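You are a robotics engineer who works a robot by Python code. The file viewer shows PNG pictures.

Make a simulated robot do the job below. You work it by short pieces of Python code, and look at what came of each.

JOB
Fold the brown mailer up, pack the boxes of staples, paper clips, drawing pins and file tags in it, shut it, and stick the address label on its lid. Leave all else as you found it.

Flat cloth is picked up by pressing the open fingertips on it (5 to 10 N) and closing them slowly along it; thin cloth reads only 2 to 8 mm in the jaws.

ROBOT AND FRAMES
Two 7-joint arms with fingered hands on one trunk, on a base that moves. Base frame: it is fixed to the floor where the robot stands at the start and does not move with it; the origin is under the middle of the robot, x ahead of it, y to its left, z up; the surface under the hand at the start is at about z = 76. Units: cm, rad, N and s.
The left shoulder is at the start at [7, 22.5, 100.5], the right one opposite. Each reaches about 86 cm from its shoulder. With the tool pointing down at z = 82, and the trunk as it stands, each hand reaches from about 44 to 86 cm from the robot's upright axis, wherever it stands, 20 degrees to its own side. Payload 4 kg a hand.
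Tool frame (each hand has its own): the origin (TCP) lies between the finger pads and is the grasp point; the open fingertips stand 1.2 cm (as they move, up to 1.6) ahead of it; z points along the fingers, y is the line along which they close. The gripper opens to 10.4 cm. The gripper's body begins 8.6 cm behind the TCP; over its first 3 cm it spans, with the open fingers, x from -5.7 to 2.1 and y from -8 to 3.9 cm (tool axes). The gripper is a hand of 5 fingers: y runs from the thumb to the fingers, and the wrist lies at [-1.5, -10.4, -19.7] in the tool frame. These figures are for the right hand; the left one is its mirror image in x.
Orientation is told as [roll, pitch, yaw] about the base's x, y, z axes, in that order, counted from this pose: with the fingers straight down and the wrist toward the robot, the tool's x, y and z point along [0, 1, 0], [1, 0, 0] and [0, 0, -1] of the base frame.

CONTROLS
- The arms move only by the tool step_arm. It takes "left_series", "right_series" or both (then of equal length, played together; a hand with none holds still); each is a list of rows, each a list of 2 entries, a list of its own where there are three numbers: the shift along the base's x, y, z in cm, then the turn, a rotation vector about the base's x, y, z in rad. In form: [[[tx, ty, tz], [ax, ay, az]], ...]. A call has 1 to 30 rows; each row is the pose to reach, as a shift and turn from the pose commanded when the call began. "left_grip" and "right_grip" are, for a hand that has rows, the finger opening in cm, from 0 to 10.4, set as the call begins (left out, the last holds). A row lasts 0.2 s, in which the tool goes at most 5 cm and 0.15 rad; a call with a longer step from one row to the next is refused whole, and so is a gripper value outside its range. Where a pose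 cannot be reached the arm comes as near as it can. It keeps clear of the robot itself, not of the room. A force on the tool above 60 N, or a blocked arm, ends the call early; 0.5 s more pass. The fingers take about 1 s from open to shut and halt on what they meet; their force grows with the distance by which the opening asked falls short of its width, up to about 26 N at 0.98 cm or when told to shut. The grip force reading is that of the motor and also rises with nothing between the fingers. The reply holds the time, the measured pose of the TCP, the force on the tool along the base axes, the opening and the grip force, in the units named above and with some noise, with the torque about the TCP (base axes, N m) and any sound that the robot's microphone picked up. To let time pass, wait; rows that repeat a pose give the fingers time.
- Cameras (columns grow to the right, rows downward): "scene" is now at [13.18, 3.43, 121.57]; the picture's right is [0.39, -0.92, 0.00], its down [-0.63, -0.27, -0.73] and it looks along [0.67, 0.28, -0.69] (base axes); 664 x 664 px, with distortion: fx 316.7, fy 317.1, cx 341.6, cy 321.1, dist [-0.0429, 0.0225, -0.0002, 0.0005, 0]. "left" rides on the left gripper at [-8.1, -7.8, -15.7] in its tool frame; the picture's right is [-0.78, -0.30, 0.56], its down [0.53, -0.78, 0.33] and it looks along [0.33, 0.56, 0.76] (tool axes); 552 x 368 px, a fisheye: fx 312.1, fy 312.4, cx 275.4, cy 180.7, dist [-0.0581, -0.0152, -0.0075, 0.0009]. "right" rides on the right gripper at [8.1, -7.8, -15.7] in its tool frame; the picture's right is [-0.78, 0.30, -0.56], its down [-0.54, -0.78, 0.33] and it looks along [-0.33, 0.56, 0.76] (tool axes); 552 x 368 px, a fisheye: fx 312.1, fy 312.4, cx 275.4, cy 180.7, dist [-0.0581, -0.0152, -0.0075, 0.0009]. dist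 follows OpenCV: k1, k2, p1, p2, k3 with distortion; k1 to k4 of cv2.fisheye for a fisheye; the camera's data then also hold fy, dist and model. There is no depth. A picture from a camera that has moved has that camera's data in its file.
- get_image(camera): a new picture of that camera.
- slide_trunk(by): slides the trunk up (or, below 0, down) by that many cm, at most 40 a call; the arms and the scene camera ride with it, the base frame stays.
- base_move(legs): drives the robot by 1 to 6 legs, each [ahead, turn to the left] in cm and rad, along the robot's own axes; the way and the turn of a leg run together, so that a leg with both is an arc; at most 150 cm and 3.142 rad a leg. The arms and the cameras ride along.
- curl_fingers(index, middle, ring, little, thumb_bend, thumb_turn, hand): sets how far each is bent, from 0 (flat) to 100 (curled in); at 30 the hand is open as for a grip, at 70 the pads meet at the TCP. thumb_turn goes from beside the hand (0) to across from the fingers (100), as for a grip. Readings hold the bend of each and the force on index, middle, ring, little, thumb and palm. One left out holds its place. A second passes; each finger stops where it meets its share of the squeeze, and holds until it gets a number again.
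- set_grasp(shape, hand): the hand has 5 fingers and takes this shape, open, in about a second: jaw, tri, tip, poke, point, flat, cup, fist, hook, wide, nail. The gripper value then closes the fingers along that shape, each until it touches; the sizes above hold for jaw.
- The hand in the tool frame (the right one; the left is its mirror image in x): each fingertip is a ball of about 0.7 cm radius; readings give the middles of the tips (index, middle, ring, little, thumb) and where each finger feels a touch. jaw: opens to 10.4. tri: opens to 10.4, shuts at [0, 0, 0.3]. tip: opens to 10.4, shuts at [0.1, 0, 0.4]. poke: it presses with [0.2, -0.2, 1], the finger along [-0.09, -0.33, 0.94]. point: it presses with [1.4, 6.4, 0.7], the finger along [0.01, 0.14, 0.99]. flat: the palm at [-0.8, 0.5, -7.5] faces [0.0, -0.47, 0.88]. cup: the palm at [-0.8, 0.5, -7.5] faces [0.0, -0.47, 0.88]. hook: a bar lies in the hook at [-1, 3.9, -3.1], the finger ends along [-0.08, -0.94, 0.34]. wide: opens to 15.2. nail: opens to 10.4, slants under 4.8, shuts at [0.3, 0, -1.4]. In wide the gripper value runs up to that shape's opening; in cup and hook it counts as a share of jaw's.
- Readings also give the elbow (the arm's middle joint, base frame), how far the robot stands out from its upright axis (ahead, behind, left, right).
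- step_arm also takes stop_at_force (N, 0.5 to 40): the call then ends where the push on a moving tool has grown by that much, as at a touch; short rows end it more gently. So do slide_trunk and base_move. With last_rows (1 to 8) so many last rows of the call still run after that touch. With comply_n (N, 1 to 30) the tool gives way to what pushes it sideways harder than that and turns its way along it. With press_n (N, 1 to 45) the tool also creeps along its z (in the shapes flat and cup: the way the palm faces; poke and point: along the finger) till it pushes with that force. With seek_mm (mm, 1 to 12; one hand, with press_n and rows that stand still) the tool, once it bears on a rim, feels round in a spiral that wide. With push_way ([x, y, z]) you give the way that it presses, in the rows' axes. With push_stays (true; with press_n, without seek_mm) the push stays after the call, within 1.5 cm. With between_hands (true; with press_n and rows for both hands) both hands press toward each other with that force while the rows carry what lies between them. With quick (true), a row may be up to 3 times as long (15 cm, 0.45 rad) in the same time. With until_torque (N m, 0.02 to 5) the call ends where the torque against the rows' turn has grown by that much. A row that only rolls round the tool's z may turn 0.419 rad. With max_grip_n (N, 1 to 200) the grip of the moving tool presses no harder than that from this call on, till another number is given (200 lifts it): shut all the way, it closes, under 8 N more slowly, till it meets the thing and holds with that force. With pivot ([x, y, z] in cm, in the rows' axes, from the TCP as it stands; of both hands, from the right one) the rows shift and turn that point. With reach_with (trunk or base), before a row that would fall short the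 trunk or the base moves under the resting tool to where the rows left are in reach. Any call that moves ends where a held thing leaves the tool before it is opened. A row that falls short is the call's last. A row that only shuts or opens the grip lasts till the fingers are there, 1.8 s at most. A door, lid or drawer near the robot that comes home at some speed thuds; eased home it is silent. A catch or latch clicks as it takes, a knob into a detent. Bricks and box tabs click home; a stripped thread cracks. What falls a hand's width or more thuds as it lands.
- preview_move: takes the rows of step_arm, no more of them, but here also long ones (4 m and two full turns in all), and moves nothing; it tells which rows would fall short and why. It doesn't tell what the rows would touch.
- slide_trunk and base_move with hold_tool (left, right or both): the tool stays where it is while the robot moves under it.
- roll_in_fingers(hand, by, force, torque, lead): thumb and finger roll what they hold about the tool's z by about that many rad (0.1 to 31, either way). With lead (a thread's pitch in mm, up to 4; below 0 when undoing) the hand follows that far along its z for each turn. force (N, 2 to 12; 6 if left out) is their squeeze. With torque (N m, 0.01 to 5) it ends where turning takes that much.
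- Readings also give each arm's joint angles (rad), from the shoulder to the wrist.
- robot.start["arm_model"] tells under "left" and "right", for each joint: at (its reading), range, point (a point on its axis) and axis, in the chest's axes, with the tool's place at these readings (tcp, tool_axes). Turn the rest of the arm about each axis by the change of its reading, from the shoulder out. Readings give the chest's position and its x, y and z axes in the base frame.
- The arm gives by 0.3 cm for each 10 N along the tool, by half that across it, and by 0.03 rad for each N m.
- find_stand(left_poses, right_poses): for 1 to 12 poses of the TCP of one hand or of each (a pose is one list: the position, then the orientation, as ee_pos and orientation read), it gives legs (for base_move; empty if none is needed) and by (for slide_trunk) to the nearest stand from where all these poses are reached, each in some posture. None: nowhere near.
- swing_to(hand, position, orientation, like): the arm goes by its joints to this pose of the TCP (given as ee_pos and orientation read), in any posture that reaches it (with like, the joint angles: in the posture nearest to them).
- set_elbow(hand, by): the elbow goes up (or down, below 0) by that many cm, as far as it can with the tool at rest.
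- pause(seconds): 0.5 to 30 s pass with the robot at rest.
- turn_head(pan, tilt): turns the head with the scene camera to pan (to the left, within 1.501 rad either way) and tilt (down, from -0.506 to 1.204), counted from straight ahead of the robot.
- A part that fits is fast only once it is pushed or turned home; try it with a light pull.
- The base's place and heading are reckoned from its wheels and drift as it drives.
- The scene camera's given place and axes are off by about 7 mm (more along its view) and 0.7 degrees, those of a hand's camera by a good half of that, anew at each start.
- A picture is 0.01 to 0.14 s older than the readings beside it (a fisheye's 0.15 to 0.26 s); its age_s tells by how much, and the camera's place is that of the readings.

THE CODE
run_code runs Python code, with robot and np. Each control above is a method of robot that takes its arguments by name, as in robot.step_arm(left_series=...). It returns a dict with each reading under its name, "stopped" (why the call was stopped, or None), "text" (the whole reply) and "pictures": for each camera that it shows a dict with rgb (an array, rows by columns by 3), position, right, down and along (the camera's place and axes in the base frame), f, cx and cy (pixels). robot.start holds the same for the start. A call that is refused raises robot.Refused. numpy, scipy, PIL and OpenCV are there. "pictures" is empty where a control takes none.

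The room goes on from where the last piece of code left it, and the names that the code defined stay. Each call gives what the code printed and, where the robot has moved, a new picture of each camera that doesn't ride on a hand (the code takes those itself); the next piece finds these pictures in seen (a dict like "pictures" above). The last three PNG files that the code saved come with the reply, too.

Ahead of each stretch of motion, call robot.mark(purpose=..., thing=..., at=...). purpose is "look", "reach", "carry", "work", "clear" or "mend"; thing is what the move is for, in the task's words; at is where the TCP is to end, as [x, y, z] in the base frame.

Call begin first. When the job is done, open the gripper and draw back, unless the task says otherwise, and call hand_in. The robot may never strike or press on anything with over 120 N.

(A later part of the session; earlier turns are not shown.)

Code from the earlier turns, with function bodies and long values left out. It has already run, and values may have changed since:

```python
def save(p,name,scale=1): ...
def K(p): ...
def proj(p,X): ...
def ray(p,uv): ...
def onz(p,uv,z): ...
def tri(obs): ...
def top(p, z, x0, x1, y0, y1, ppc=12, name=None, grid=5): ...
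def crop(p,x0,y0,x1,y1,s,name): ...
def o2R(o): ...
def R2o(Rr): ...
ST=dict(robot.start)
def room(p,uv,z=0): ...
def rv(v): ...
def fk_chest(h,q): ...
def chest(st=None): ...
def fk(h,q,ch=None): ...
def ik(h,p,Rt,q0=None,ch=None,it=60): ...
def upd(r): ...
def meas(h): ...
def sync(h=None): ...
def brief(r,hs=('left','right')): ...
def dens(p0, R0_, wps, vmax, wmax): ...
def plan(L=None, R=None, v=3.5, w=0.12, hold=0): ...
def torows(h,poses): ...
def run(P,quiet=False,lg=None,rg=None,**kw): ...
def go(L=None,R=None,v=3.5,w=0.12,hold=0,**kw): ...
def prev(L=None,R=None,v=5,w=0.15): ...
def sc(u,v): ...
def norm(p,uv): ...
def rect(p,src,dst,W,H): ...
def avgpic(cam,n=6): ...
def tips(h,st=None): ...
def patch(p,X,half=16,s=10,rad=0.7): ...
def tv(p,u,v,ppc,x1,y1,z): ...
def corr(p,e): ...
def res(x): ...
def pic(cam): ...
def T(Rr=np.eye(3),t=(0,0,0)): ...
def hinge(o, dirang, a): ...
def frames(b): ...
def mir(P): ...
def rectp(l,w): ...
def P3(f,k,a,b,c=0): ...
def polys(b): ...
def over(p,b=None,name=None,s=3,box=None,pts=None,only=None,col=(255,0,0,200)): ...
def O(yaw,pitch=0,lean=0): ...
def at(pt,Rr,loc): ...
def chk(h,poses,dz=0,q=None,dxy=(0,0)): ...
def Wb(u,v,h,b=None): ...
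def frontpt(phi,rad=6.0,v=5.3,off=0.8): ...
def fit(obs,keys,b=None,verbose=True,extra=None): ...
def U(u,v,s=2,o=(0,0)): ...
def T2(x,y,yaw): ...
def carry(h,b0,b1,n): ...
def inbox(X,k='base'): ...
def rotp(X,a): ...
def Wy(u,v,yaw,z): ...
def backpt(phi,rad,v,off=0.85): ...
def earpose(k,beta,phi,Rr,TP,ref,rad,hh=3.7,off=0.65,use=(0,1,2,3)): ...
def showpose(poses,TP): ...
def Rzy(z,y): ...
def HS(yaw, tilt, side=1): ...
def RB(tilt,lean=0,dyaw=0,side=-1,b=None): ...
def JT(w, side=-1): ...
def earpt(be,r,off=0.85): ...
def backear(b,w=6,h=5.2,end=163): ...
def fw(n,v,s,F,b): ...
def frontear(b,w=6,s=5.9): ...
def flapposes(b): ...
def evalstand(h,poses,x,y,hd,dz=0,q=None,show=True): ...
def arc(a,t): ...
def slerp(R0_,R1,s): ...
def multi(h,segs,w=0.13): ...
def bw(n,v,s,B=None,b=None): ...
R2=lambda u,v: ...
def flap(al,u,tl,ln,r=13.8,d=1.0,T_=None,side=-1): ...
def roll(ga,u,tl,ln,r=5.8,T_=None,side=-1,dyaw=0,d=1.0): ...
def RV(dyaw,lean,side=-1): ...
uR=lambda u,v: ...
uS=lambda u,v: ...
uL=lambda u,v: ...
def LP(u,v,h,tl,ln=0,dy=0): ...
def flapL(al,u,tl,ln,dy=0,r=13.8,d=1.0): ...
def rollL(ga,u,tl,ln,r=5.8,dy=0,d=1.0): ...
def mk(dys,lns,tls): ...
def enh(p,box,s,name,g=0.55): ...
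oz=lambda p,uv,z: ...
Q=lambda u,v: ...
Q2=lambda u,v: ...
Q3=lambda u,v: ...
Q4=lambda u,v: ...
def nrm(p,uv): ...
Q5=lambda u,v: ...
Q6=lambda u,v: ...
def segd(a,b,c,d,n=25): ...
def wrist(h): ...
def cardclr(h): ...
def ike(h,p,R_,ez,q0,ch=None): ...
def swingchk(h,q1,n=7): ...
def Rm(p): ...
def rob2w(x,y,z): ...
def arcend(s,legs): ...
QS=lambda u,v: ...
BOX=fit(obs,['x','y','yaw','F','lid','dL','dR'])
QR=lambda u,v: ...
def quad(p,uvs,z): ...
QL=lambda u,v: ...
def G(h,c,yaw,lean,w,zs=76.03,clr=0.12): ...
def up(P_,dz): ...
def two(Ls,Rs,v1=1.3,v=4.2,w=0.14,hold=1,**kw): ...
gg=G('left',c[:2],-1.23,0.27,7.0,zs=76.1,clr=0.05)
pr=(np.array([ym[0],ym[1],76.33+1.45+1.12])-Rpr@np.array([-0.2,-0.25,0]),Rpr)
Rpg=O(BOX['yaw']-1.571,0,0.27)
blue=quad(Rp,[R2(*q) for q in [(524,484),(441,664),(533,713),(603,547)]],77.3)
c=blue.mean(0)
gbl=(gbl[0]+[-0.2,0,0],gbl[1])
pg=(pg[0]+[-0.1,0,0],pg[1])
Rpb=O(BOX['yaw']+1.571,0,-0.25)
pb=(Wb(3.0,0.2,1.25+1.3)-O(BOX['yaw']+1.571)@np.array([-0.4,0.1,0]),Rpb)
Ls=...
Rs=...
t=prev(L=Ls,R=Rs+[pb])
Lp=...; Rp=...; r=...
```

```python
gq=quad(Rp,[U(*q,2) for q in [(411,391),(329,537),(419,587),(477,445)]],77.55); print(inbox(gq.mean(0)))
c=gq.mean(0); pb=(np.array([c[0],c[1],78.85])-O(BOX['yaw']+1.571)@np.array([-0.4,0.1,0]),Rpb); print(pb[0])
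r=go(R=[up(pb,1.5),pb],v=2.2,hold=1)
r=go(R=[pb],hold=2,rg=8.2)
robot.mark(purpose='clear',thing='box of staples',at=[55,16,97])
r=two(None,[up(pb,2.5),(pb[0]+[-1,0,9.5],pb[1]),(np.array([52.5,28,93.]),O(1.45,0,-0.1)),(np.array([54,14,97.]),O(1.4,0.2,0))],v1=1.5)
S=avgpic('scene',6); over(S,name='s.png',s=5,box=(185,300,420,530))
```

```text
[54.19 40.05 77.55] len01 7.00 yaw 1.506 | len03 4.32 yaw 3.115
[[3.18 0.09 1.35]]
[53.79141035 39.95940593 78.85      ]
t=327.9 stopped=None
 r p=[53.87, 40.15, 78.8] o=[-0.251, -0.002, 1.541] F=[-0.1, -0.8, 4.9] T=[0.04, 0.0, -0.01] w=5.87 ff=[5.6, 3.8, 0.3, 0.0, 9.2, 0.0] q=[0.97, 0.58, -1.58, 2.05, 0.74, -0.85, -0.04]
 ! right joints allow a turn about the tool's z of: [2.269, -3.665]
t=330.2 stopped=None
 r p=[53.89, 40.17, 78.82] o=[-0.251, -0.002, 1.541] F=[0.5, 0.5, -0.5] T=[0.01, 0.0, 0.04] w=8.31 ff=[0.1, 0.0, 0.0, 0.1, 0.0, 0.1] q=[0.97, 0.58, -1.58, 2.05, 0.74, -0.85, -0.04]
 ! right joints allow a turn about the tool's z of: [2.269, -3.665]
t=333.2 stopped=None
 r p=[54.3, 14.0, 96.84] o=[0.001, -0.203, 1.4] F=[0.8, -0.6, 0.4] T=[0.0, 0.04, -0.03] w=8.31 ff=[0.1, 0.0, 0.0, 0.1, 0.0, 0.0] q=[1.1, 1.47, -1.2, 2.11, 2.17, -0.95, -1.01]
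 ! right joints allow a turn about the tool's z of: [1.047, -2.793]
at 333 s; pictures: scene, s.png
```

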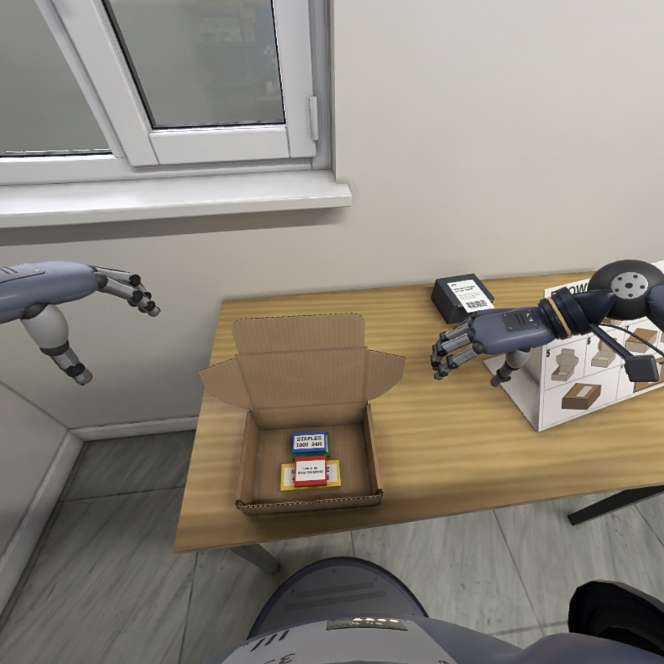

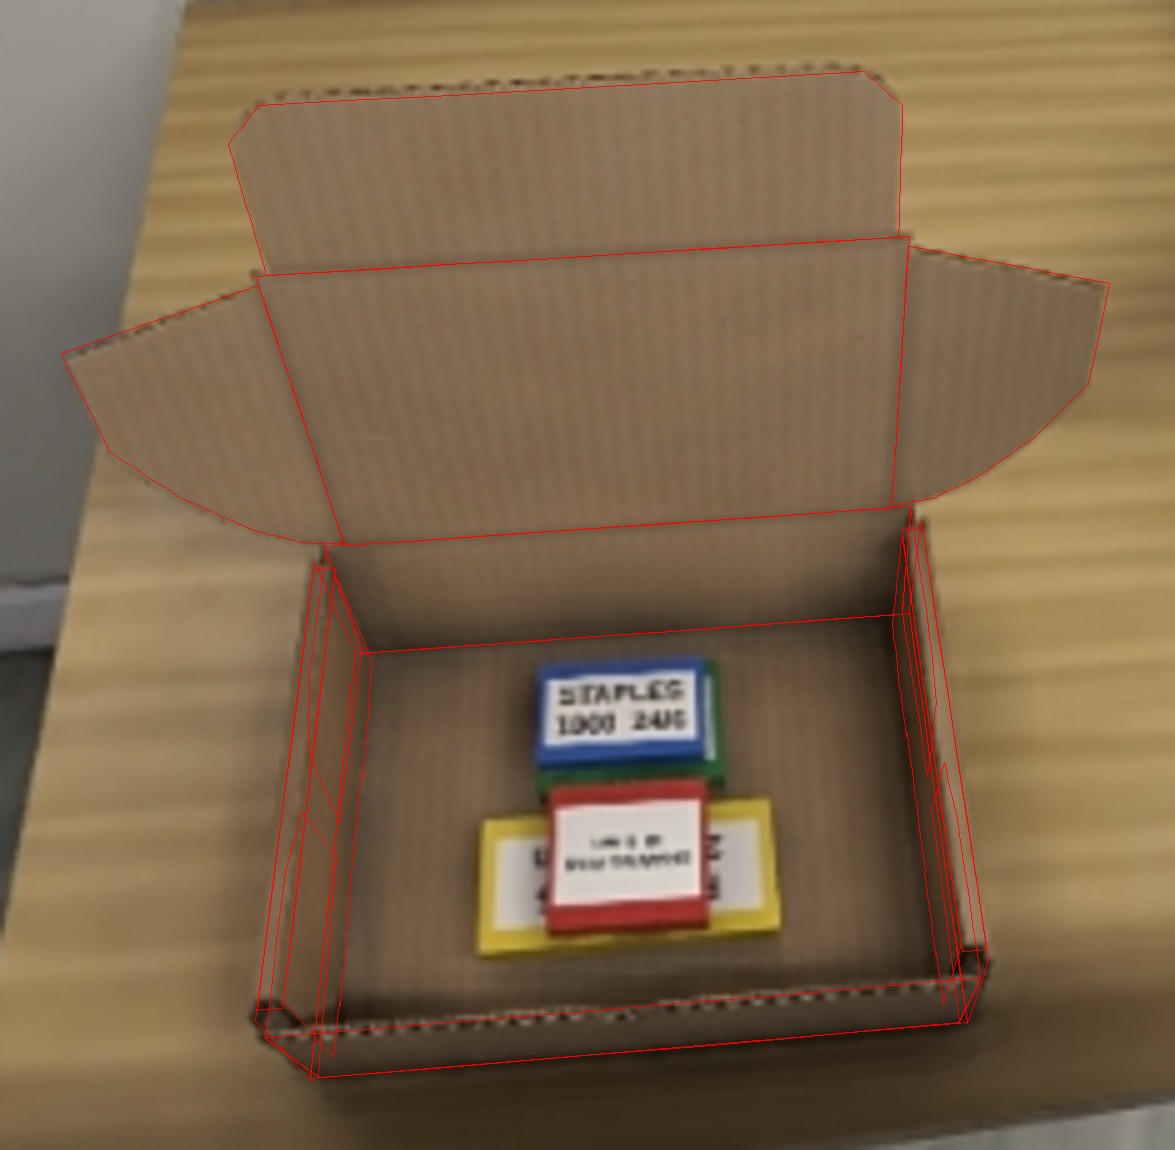

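```python
rad=np.radians
def LF(b=None,**kw):
    b=dict(b or BOX,**kw); return frames(b)
def PW(phi,lead,r=4.8,v=0.0,th=None,dz=0):   # pinch on the tuck from above
    f=LF(tuck=phi,lid=BOX['lid'] if th is None else th); al=(BOX['B']-90)+(BOX['lid'] if th is None else th)+phi
    R_=O(BOX['yaw'],rad(al+lead)); return (P3(f,'tuck',r,v)-R_@np.array([0,0,0.3])+[0,0,dz],R_)
def lidax(th=None):
    f=LF(lid=BOX['lid'] if th is None else th)['lid']; return f[:3,3],f[:3,0],f[:3,1],f[:3,2]   # hinge, along, v, inner normal
def DR(sd,rho,beta,th=None):
    o,a,v,n=lidax(th); z0=-sd*v*np.cos(rho)-n*np.sin(rho); y0=-n*np.cos(rho)+sd*v*np.sin(rho)
    return Rzy(z0*np.cos(beta)-a*np.sin(beta),y0)
def DP(sd,phi,d,s,off=0,th=None):   # point by the dust flap, off = distance outside its outer face
    o,a,v,n=lidax(th); p=rad(phi); t=sd*v*np.cos(p)+n*np.sin(p); m=n*np.cos(p)-sd*v*np.sin(p)
    return o+a*s+sd*v*10.45+t*d-m*off
def PD(sd,phi,rho,d=5.0,s=9.8,beta=0.42):
    R_=DR(sd,rad(rho),beta); return (DP(sd,phi,d,s)-R_@np.array([0,0,0.3]),R_)
def PI(sd,phi,s,th=None,d=4.5,off=0.85,w=4.75,rho=-0.5,beta=0.35):
    R_=DR(sd,rho,beta,th); return at(DP(sd,phi,d,s,off,th),R_,JT(w,sd)[4])
def PC(th,pitch,w=4.6,s=12.85,v=-1.0,off=0.85):   # corner grip, index and middle on the lid
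    R_=O(BOX['yaw'],rad(pitch)); return at(P3(LF(lid=th),'lid',s,v,-off),R_,[0.25,w/2+0.65,0.42])
T1=[PW(0,0,r=10),PW(0,0),PW(8,25),PW(20,28),PW(40,15),PW(60,0),PW(80,-15),PW(100,-30)]
sched=[(0,0),(8,28),(20,43),(40,50),(60,55),(80,58),(96,60)]
D2={sd:[PD(sd,0,0,d=11,s=12)]+[PD(sd,*x) for x in sched] for sd in(1,-1)}
D3={sd:[PI(sd,50,11.8,off=3),PI(sd,75,11.8),PI(sd,100,11.8),PI(sd,100,11.2,th=25),PI(sd,100,10.8,th=45),PI(sd,100,10.8,th=65)] for sd in(1,-1)}
C4=[PC(63,7),PC(63,40),PC(72,46),PC(95,-5)]
STOP=at(Wb(9.0,4.6,2.3),O(BOX['yaw']+1.62,0,0.25),JT(8)[0])
for x,dz in ((15.4,4.8),(8,4.8),(3,4.8),(3,-2)):
    a=evalstand('left',T1+D2[1]+D3[1]+C4,x,38.15,0,dz,show=False); b=evalstand('right',D2[-1]+D3[-1]+[STOP],x,38.15,0,dz,show=False)
    print(x,dz,'L err',a[:,0].round(1).tolist(),'\n m',a[:,3].round(2).tolist(),'\n R err',b[:,0].round(1).tolist(),'\n m',b[:,3].round(2).tolist(),'dmax',a[:,2].max().round(),b[:,2].max().round())
```

```text
15.4 4.8 L err [0.0, 0.0, 0.0, 0.0, 0.0, 1.0, 4.0, 7.1, 0.0, 0.0, 0.0, 1.2, 4.1, 5.1, 4.5, 3.1, 0.0, 0.0, 0.0, 0.0, 0.0, 0.0, 0.0, 0.0, 0.0, 0.0] 
 m [0.44, 0.47, 0.13, 0.07, 0.05, 0.0, 0.0, 0.0, 0.27, 0.45, 0.11, 0.0, 0.0, 0.0, 0.0, 0.0, 0.77, 0.74, 0.7, 0.49, 0.44, 0.48, 0.01, 0.13, 0.23, 0.09] 
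 R err [0.0, 0.0, 0.0, 2.5, 3.8, 3.2, 1.5, 0.0, 0.0, 0.0, 0.0, 0.0, 0.0, 0.0, 0.0] 
 m [0.39, 0.34, 0.04, 0.0, 0.0, 0.0, 0.0, 0.01, 0.77, 0.64, 0.61, 0.4, 0.35, 0.4, 0.62] dmax 47.0 51.0
8 4.8 L err [0.0, 0.0, 0.0, 0.0, 0.0, 0.0, 0.0, 0.0, 0.0, 0.0, 0.0, 0.0, 0.0, 0.0, 0.0, 0.0, 0.0, 0.0, 0.0, 0.0, 0.0, 0.0, 0.0, 0.0, 0.0, 0.0] 
 m [0.46, 0.59, 0.34, 0.2, 0.22, 0.22, 0.26, 0.33, 0.78, 0.7, 0.32, 0.18, 0.11, 0.08, 0.08, 0.1, 0.64, 0.68, 0.7, 0.75, 0.67, 0.68, 0.15, 0.2, 0.28, 0.17] 
 R err [0.0, 0.0, 0.0, 0.0, 0.0, 0.0, 0.0, 0.0, 0.0, 0.0, 0.0, 0.0, 0.0, 0.0, 0.0] 
 m [0.62, 0.58, 0.25, 0.15, 0.11, 0.1, 0.12, 0.16, 0.81, 0.81, 0.82, 0.65, 0.57, 0.59, 0.55] dmax 54.0 58.0
3 4.8 L err [0.0, 0.0, 0.0, 0.0, 0.0, 0.0, 0.0, 0.0, 0.0, 0.0, 0.0, 0.0, 0.0, 0.0, 0.0, 0.0, 0.0, 0.0, 0.0, 0.0, 0.0, 0.0, 0.0, 0.0, 0.0, 0.0] 
 m [0.48, 0.61, 0.5, 0.36, 0.36, 0.35, 0.38, 0.44, 0.82, 0.89, 0.49, 0.34, 0.26, 0.23, 0.22, 0.24, 0.56, 0.62, 0.65, 0.78, 0.81, 0.75, 0.15, 0.28, 0.35, 0.16] 
 R err [0.0, 0.0, 0.0, 0.0, 0.0, 0.0, 0.0, 0.0, 0.0, 0.0, 0.0, 0.0, 0.0, 0.0, 0.0] 
 m [0.81, 0.76, 0.41, 0.3, 0.25, 0.24, 0.26, 0.29, 0.71, 0.74, 0.76, 0.84, 0.74, 0.72, 0.4] dmax 58.0 63.0
3 -2 L err [0.0, 0.0, 0.0, 0.0, 0.0, 0.0, 0.0, 0.0, 0.0, 0.0, 0.0, 0.0, 0.0, 0.0, 0.0, 0.0, 0.0, 0.0, 0.0, 0.0, 0.0, 0.0, 0.0, 0.0, 0.0, 0.0] 
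 m [0.45, 0.57, 0.51, 0.37, 0.27, 0.28, 0.28, 0.32, 0.9, 0.81, 0.41, 0.25, 0.17, 0.14, 0.13, 0.15, 0.48, 0.6, 0.64, 0.79, 0.72, 0.69, 0.2, 0.08, 0.01, 0.31] 
 R err [0.0, 0.0, 0.0, 0.0, 0.0, 0.0, 0.0, 0.0, 0.0, 0.0, 0.0, 0.0, 0.0, 0.0, 0.0] 
 m [0.74, 0.68, 0.33, 0.21, 0.16, 0.15, 0.17, 0.2, 0.6, 0.71, 0.75, 0.74, 0.62, 0.59, 0.48] dmax 57.0 61.0
at 333 s; pictures: none, as the robot has not moved
```

```python
robot.mark(purpose='reach',thing='tuck flap of the lid',at=list(map(float,PW(0,0)[0].round(1))))
r=upd(robot.base_move(legs=[[-11,0]])); sync(); print(ST['robot x, y, heading'])
Ls=[(np.array([55,50,112.]),O(-0.25,0.1)),PW(0,0,r=10.5)]
t=prev(L=Ls+T1[1:])
if 'short' not in t:
    r=go(L=Ls,v=4,w=0.13,lg=5,hold=1)
    S=avgpic('scene',6); over(S,name='s.png',s=5,box=(185,240,420,480)); Lp=avgpic('left',4); over(Lp,name='l.png',s=2.5); Rp=avgpic('right',4); over(Rp,name='r.png',s=2.5)
```

```text
[4.29, 37.91, -0.005]
every row is in reach
left fingertips at the last pose, as now bent (base frame): [[58.3, 39.2, 102.9], [58.4, 40.9, 102.9], [58.1, 42.6, 103.1], [56.7, 44.0, 103.7], [53.8, 39.9, 93.6]]
t=337.4 stopped=None
 l p=[61.65, 39.68, 109.31] o=[0.004, 0.1, -0.028] F=[-1.0, -0.3, -0.7] T=[-0.02, -0.01, -0.04] w=4.93 ff=[0.0, 0.0, 0.0, 0.0, 0.0, 0.0] q=[1.51, 0.28, -1.12, 1.6, 0.99, -1.8, 1.09]
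 ! left joints allow a turn about the tool's z of: [2.269, -1.745]
at 337 s; pictures: scene, s.png, l.png, r.png
```

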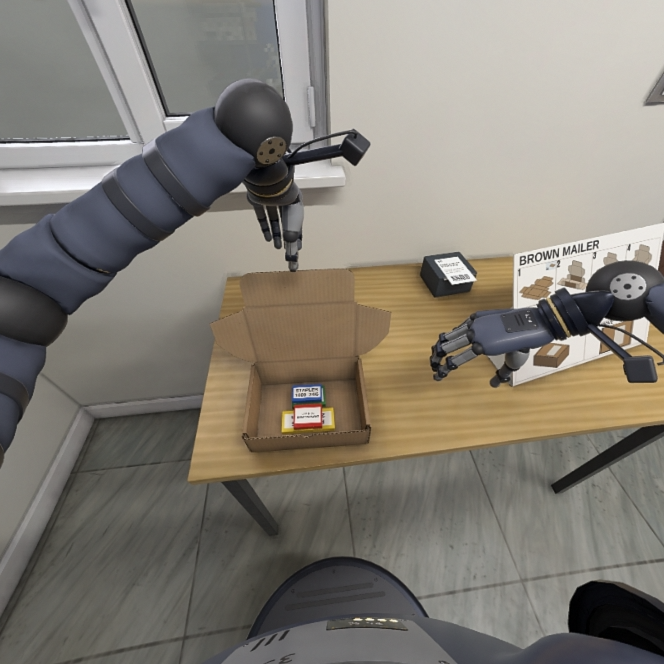

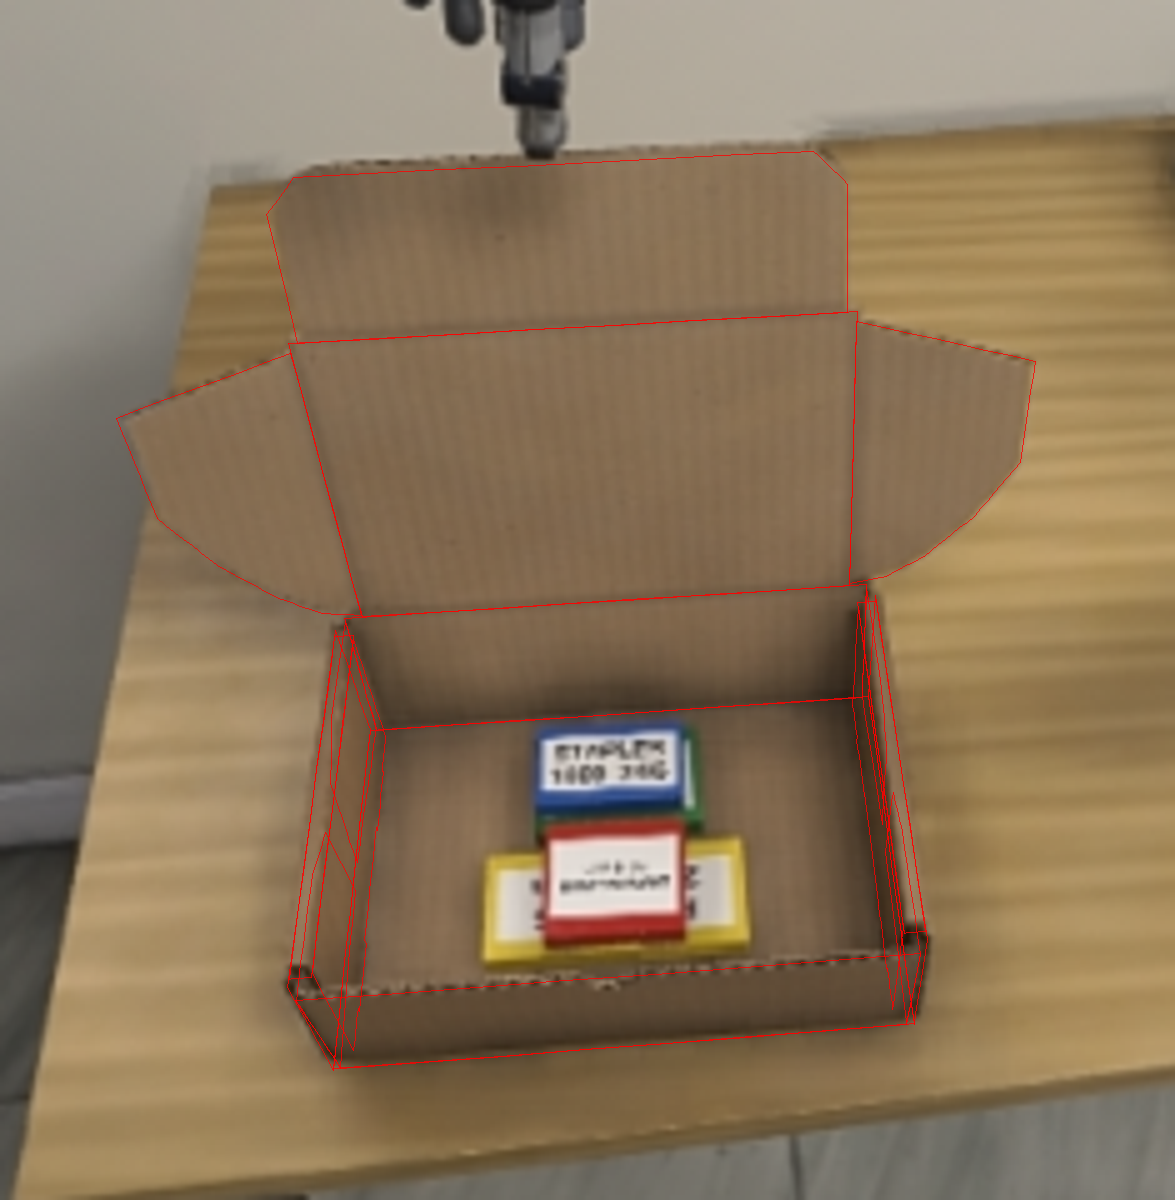

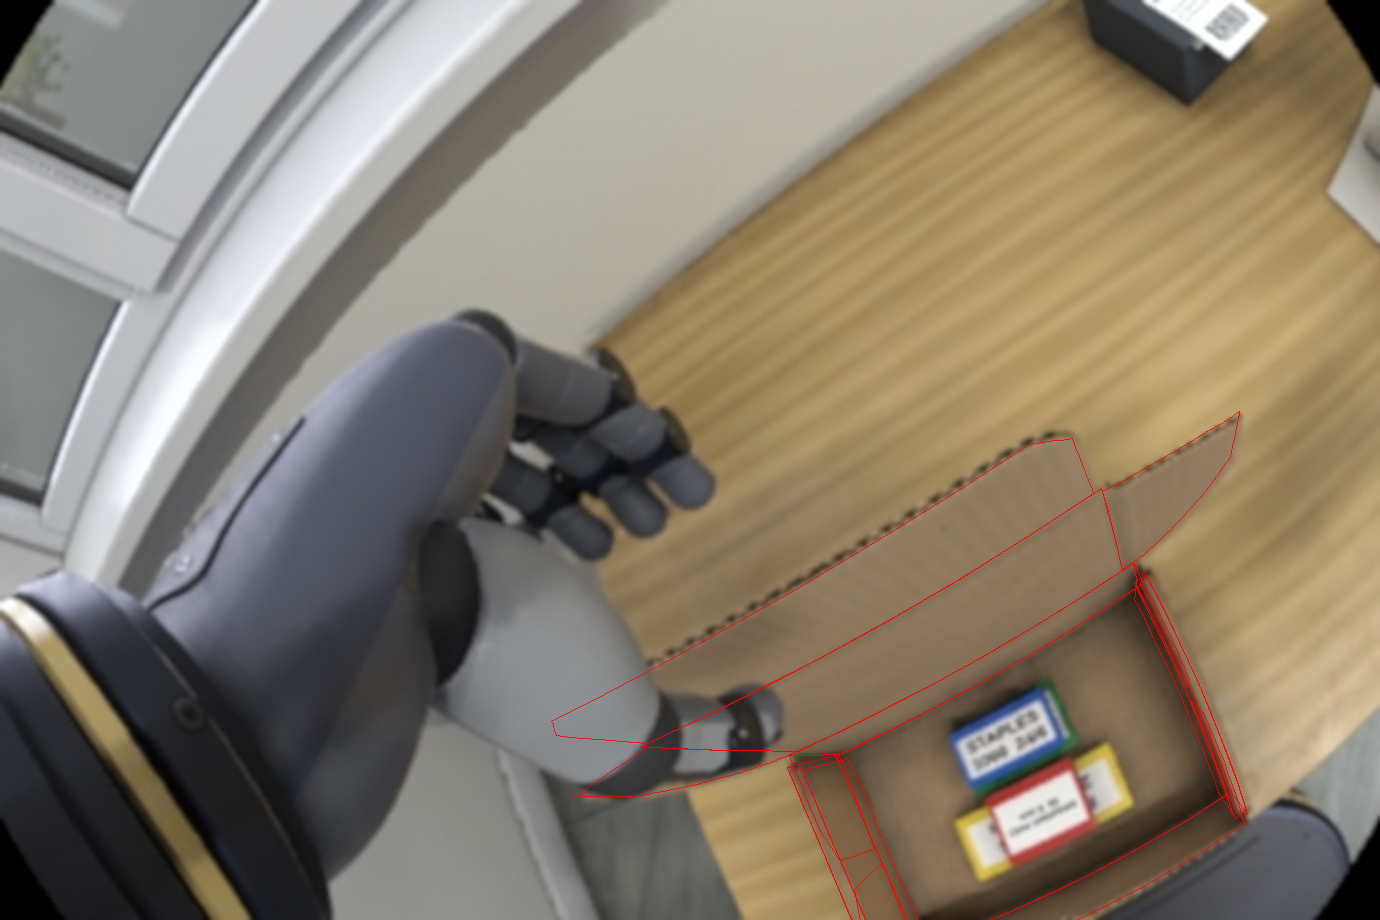

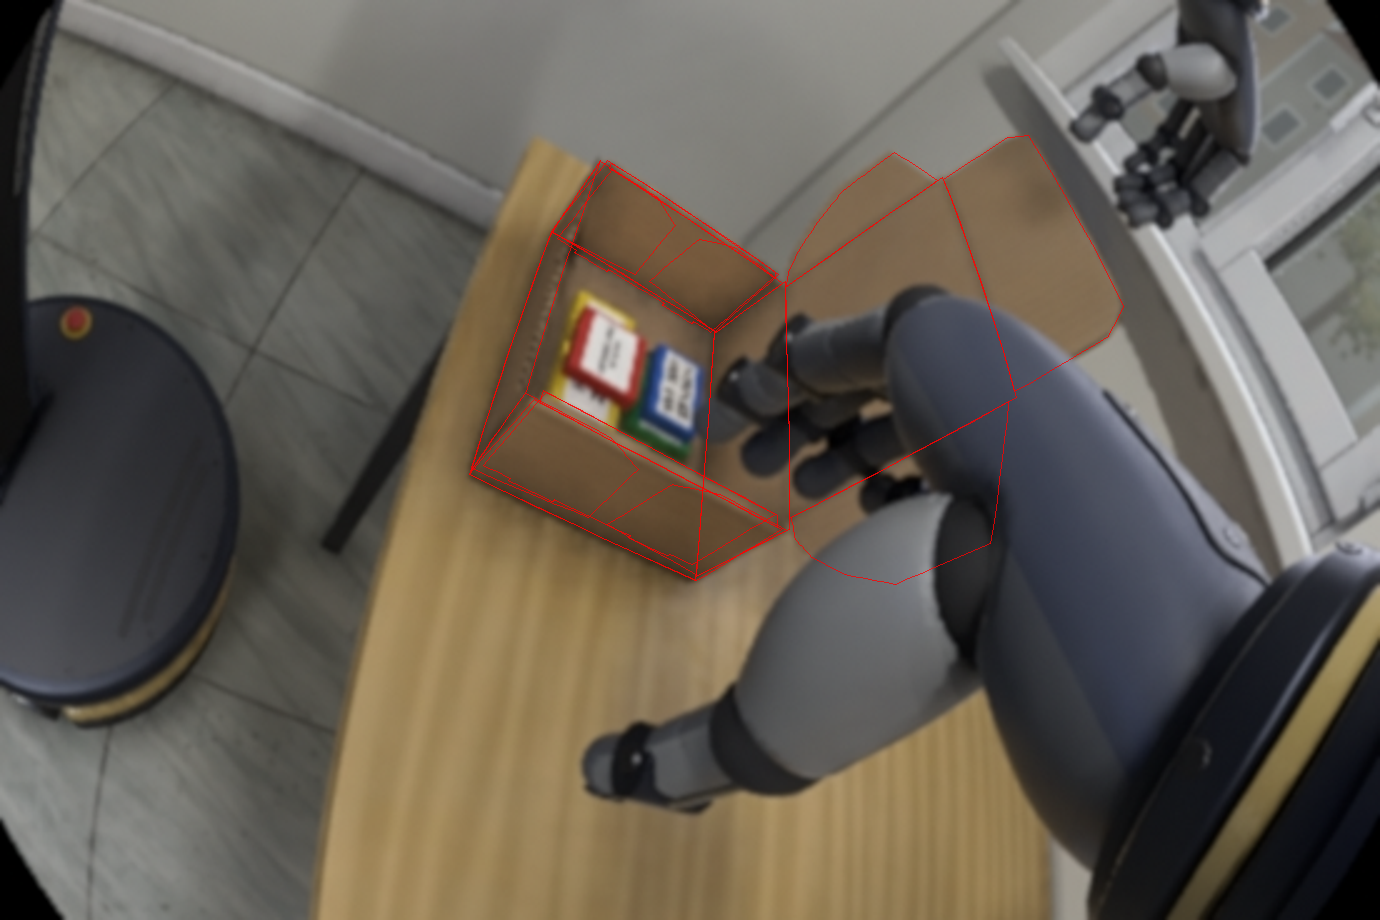

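```python
BOX['x']+=0.1
r=go(L=[PW(0,0,r=4.9)],v=3,lg=3.5,quiet=True)
r=go(L=[PW(0,0,r=4.9)],hold=2,lg=0,max_grip_n=22)
robot.mark(purpose='work',thing='tuck flap of the lid (crease it)',at=list(map(float,PW(100,-30)[0].round(1))))
r=go(L=[PW(8,24,r=4.9,dz=-0.1),PW(20,28,r=4.9,dz=-0.2),PW(42,15,r=4.9,dz=-0.25)],v=1.0,w=0.11)
b2=dict(BOX,tuck=42)
S=pic('scene'); over(S,b2,name='s.png',s=5,box=(185,240,420,480)); Rp=pic('right'); over(Rp,b2,name='r.png',s=2.5)
```

```text
t=340.6 stopped=None
 l p=[61.29, 39.69, 104.0] o=[0.002, 0.096, -0.03] F=[0.4, 0.8, 0.5] T=[-0.05, -0.03, -0.04] w=0.01 ff=[12.2, 4.3, 1.5, 0.8, 18.5, 0.0] q=[1.43, 0.32, -1.18, 1.67, 0.93, -1.72, 1.14]
 ! left joints allow a turn about the tool's z of: [2.443, -1.92]
t=343.2 stopped=None
 l p=[57.54, 39.71, 103.09] o=[0.006, -0.898, -0.038] F=[-2.0, -2.0, 2.7] T=[0.22, 0.28, 0.06] w=0.01 ff=[15.5, 4.3, 1.5, 2.4, 22.3, 0.0] q=[1.27, 0.44, -1.67, 2.21, -0.32, -1.76, 1.59]
 ! left joints allow a turn about the tool's z of: [2.094, -1.222]
at 343 s; pictures: scene, s.png, r.png
```

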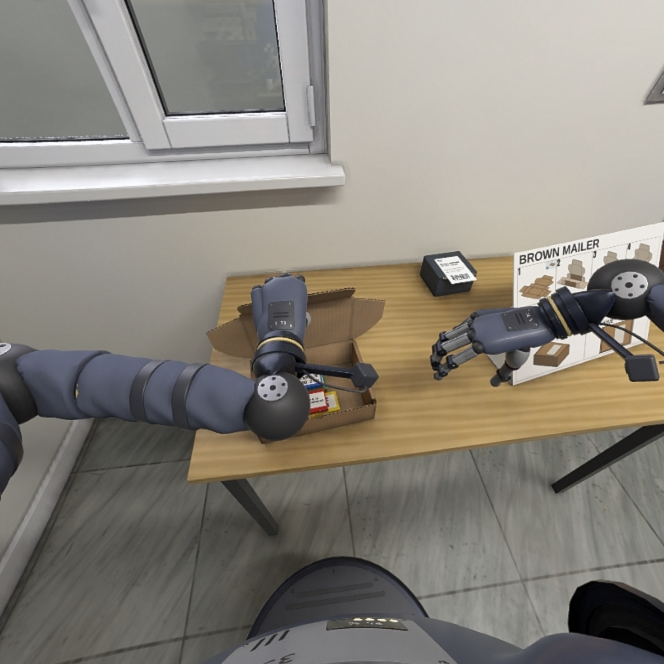

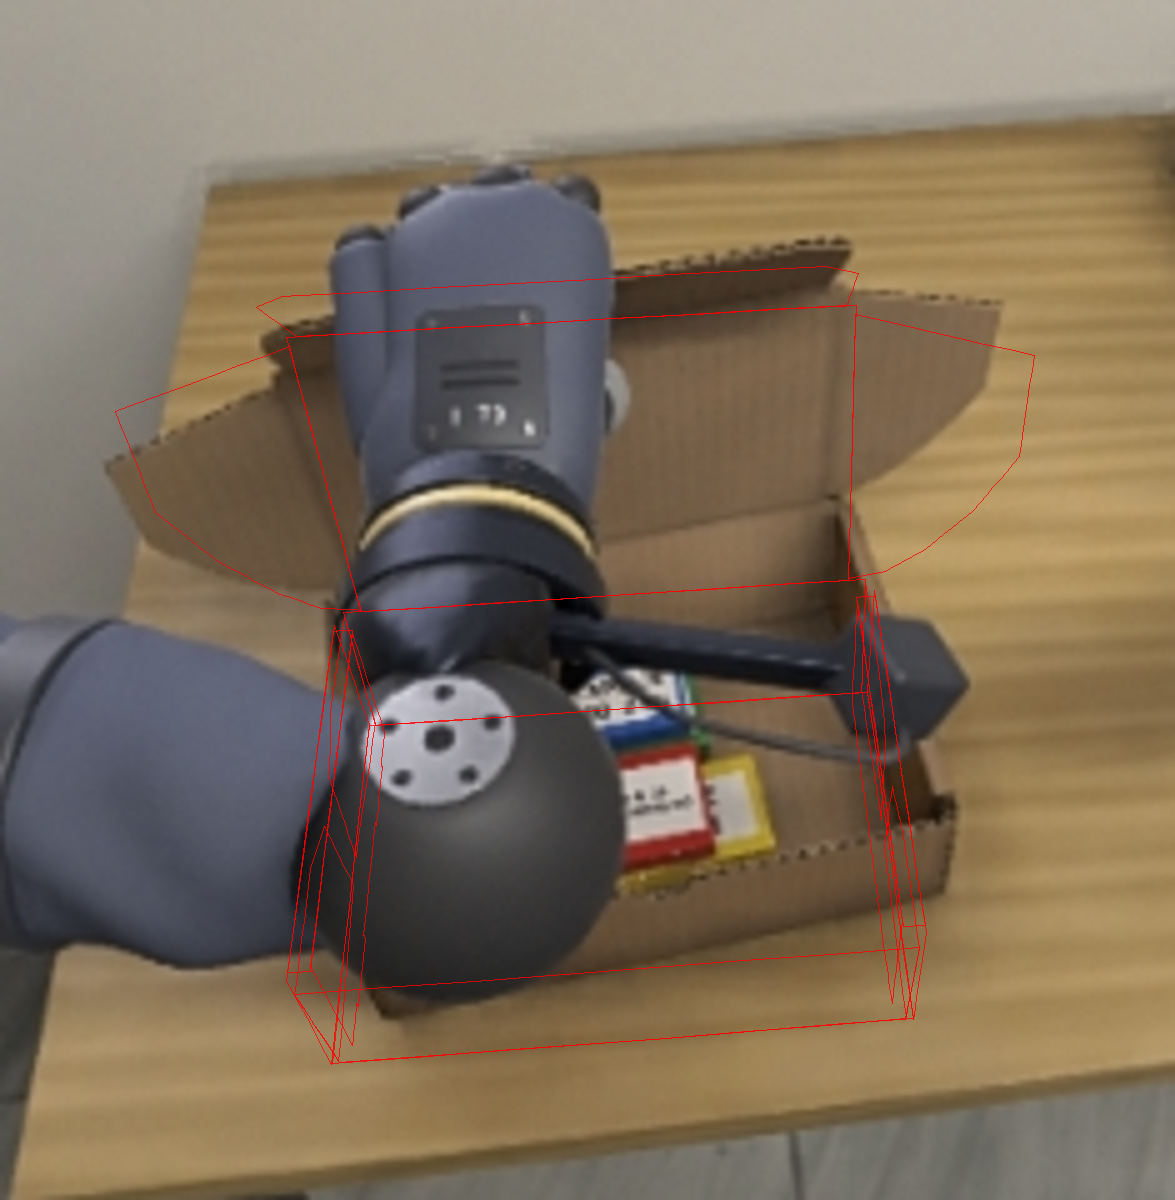

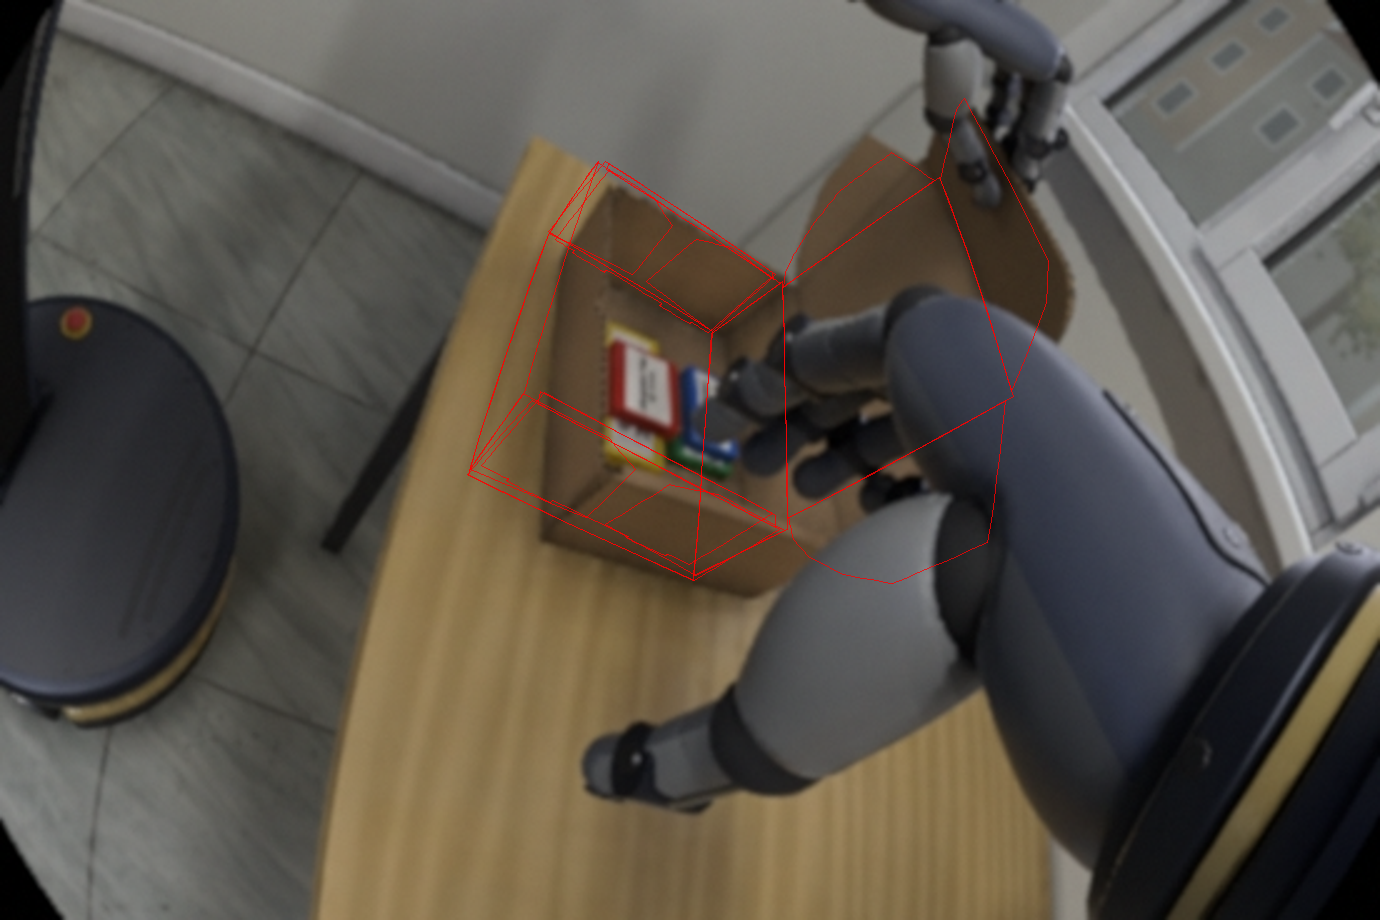

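```python
S=avgpic('scene',6); Rp=avgpic('right',6); Lp=avgpic('left',6)
Q7=lambda u,v:U(u,v,5,(185,240))
obs=[(S,'Ftr',Q7(945,818)),(S,'fr',Q7(943,892)),(S,'fl',Q7(388,1017)),(S,('dL',7.0,-11.9),Q7(104,466)),(S,('dR',7.0,11.9),Q7(1002,301)),(S,'ll',Q7(272,375)),(S,'lr',Q7(843,288)),(S,'hr',Q7(830,495)),
     (Rp,'fr',R2(543,541)),(Rp,'br',R2(752,598)),(Rp,'Ftl',R2(609,186)),(Rp,('dL',7.0,-11.9),R2(866,136)),(Rp,('tuck',6.6,-9.4),R2(1072,285)),(S,('tuck',6.4,-9.6),Q7(846,241))]
b3=fit(obs,['x','y','yaw','lid','tuck','ry','z'],b=dict(BOX,tuck=30))
b3=fit(obs,['x','y','yaw','lid','tuck','B'],b=dict(BOX,tuck=30))
over(S,b3,name='s.png',s=5,box=(185,240,420,480)); over(Rp,b3,name='r.png',s=2.5); over(Lp,b3,name='l.png',s=2.5)
f=frames(b3); print((np.linalg.inv(f['tuck'])@np.c_[tips('left'),np.ones(5)].T).T[:,:3].round(2))
```

```text
{'x': 54.341, 'y': 39.228, 'yaw': 0.128, 'lid': 13.466, 'tuck': 23.764, 'ry': -0.007, 'z': 76.239} res [1.  1.4 0.9 1.1 1.  1.  0.3 1.8 1.  1.2 0.9 1.6 3.4 0.9]
{'x': 54.322, 'y': 39.219, 'yaw': 0.129, 'lid': 13.546, 'tuck': 23.85, 'B': 84.899} res [1.  1.3 0.9 0.9 0.8 1.1 0.4 1.8 1.  0.7 1.1 1.1 4.2 1. ]
[[ 5.13 -0.81 -0.39]
 [ 5.1   1.09 -0.41]
 [ 5.34  2.79 -0.4 ]
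 [ 6.26  4.39 -0.34]
 [ 4.98  0.02  0.84]]
at 343 s; pictures: s.png, r.png, l.png
```

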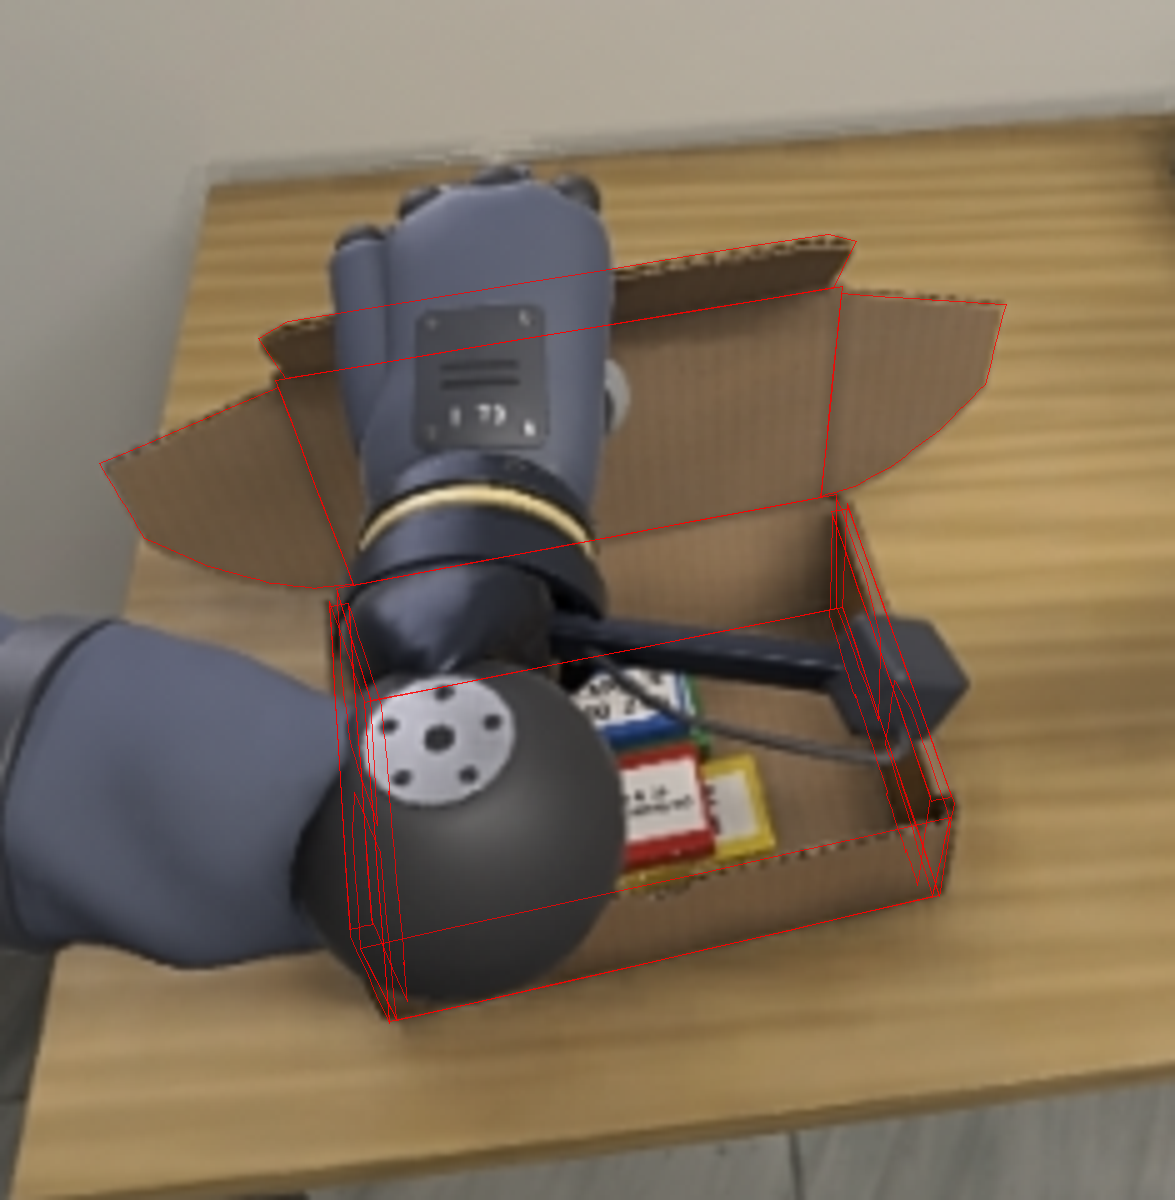

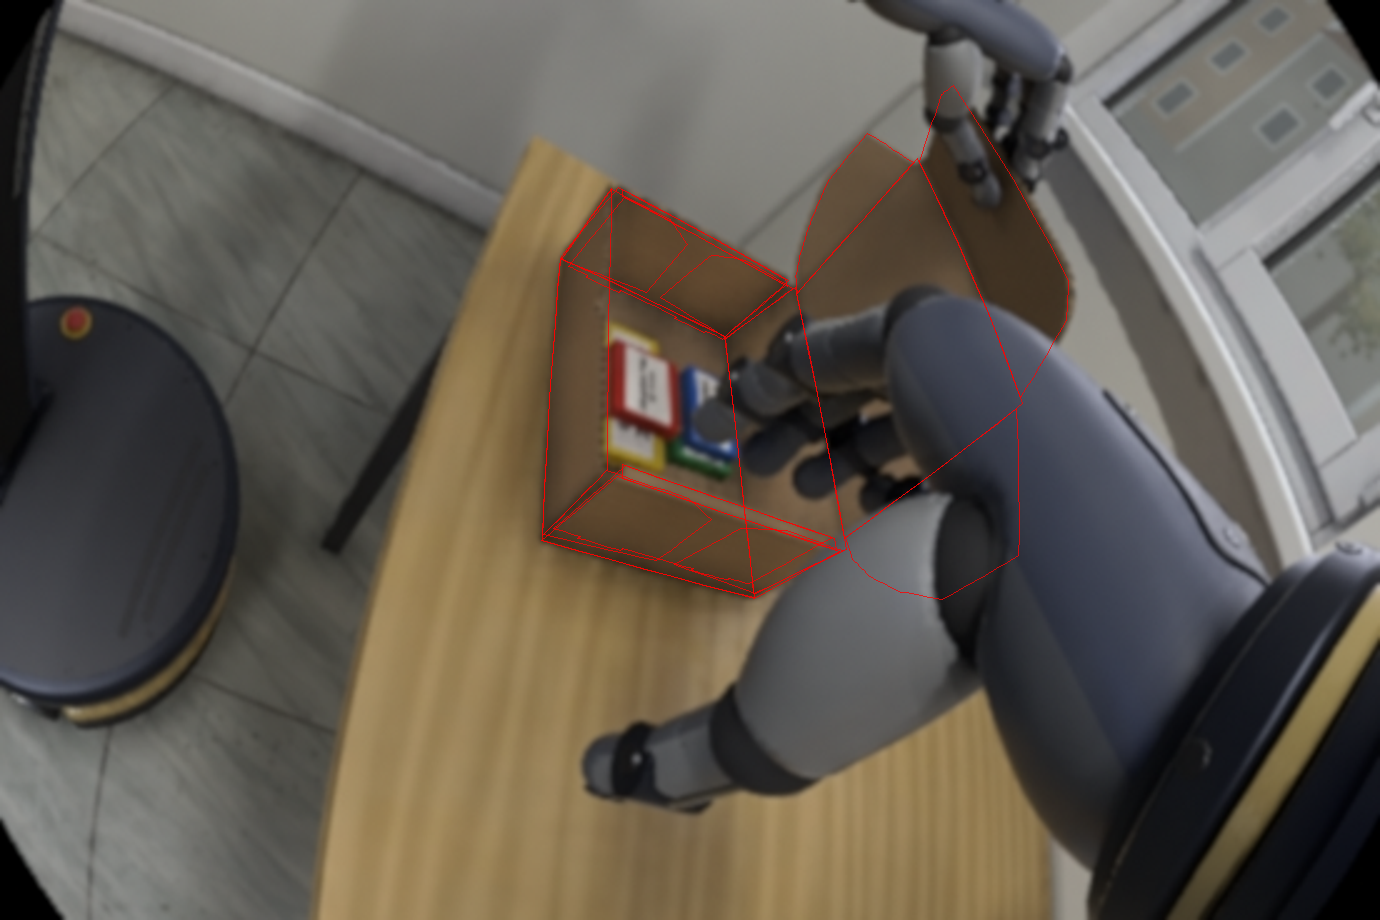

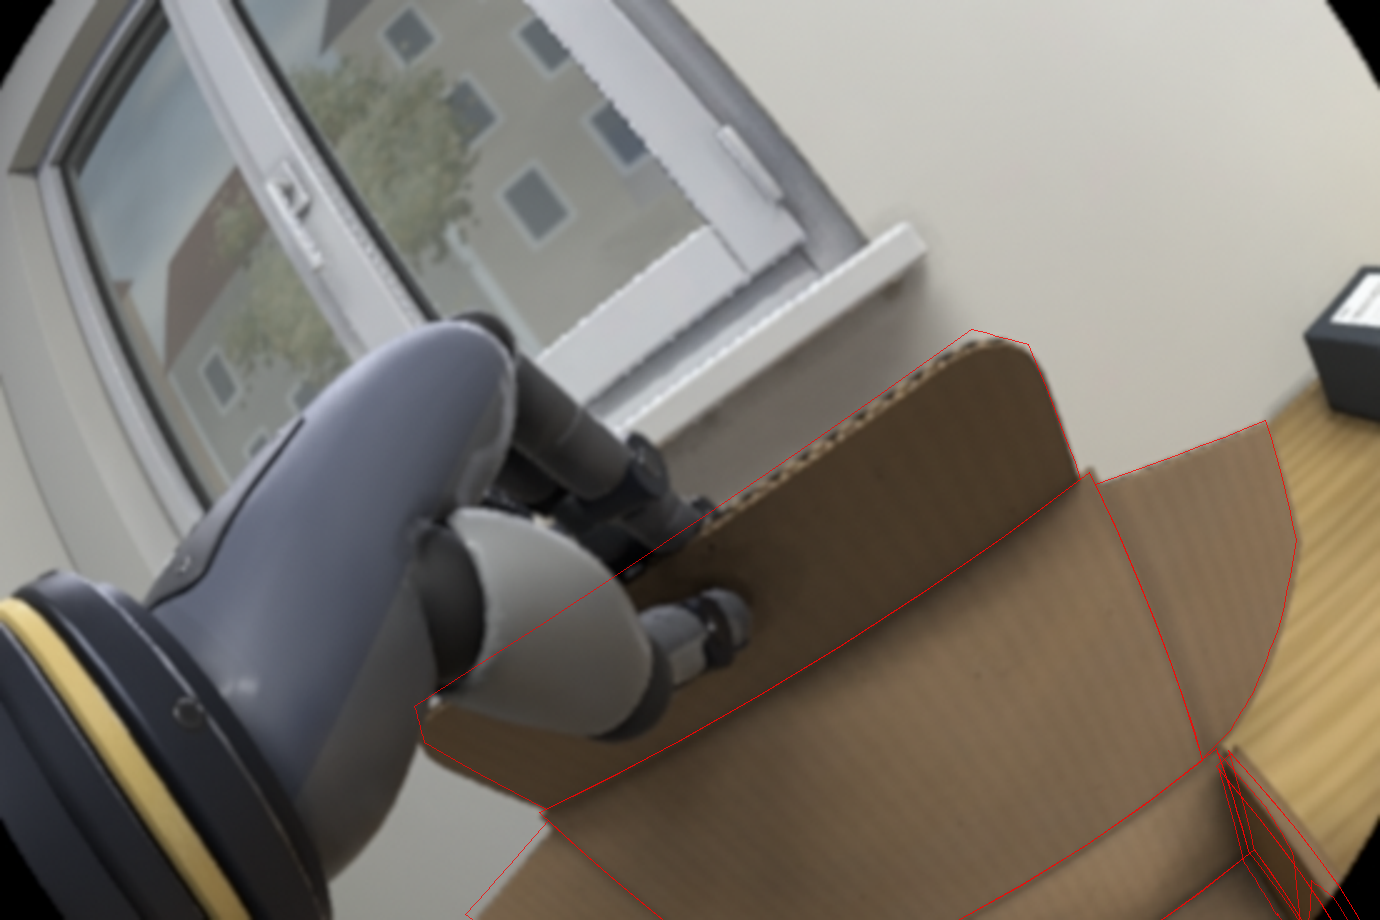

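```python
BOX=dict(b3)
Ls=[PW(45,2,r=5.1,th=11,dz=-0.1),PW(65,-8,r=5.1,th=9,dz=-0.1),PW(83,-17,r=5.1,th=8),PW(100,-27,r=5.1,th=8)]
print([p.round(1) for p,_ in Ls]); t=prev(L=Ls)
if 'short' not in t:
    r=go(L=Ls,v=1.0,w=0.11,max_grip_n=10,hold=1)
    b2=dict(BOX,tuck=100,lid=8)
    S=avgpic('scene',4); Rp=avgpic('right',4); Lp=avgpic('left',4)
    over(S,b2,name='s.png',s=5,box=(185,240,420,480)); over(Rp,b2,name='r.png',s=2.5); over(Lp,b2,name='l.png',s=2.5)
```

```text
[array([ 57. ,  39.6, 102. ]), array([ 56.7,  39.5, 100.6]), array([56.6, 39.5, 99.2]), array([56.7, 39.5, 97.7])]
every row is in reach
left fingertips at the last pose, as now bent (base frame): [[57.3, 38.9, 98.1], [56.9, 40.6, 97.9], [56.3, 42.3, 97.9], [55.0, 43.5, 98.3], [56.7, 39.4, 96.9]]
t=345.3 stopped=None
 l p=[56.39, 39.37, 98.3] o=[-0.024, -1.337, 0.15] F=[-0.9, -0.8, 8.0] T=[0.16, -0.21, 0.04] w=0.01 ff=[9.6, 5.4, 3.9, 0.0, 10.0, 0.0] q=[0.99, 0.3, -1.83, 1.88, -1.04, -1.91, 1.64]
 ! left joints allow a turn about the tool's z of: [3.142, -1.396]
at 345 s; pictures: scene, s.png, r.png, l.png
```

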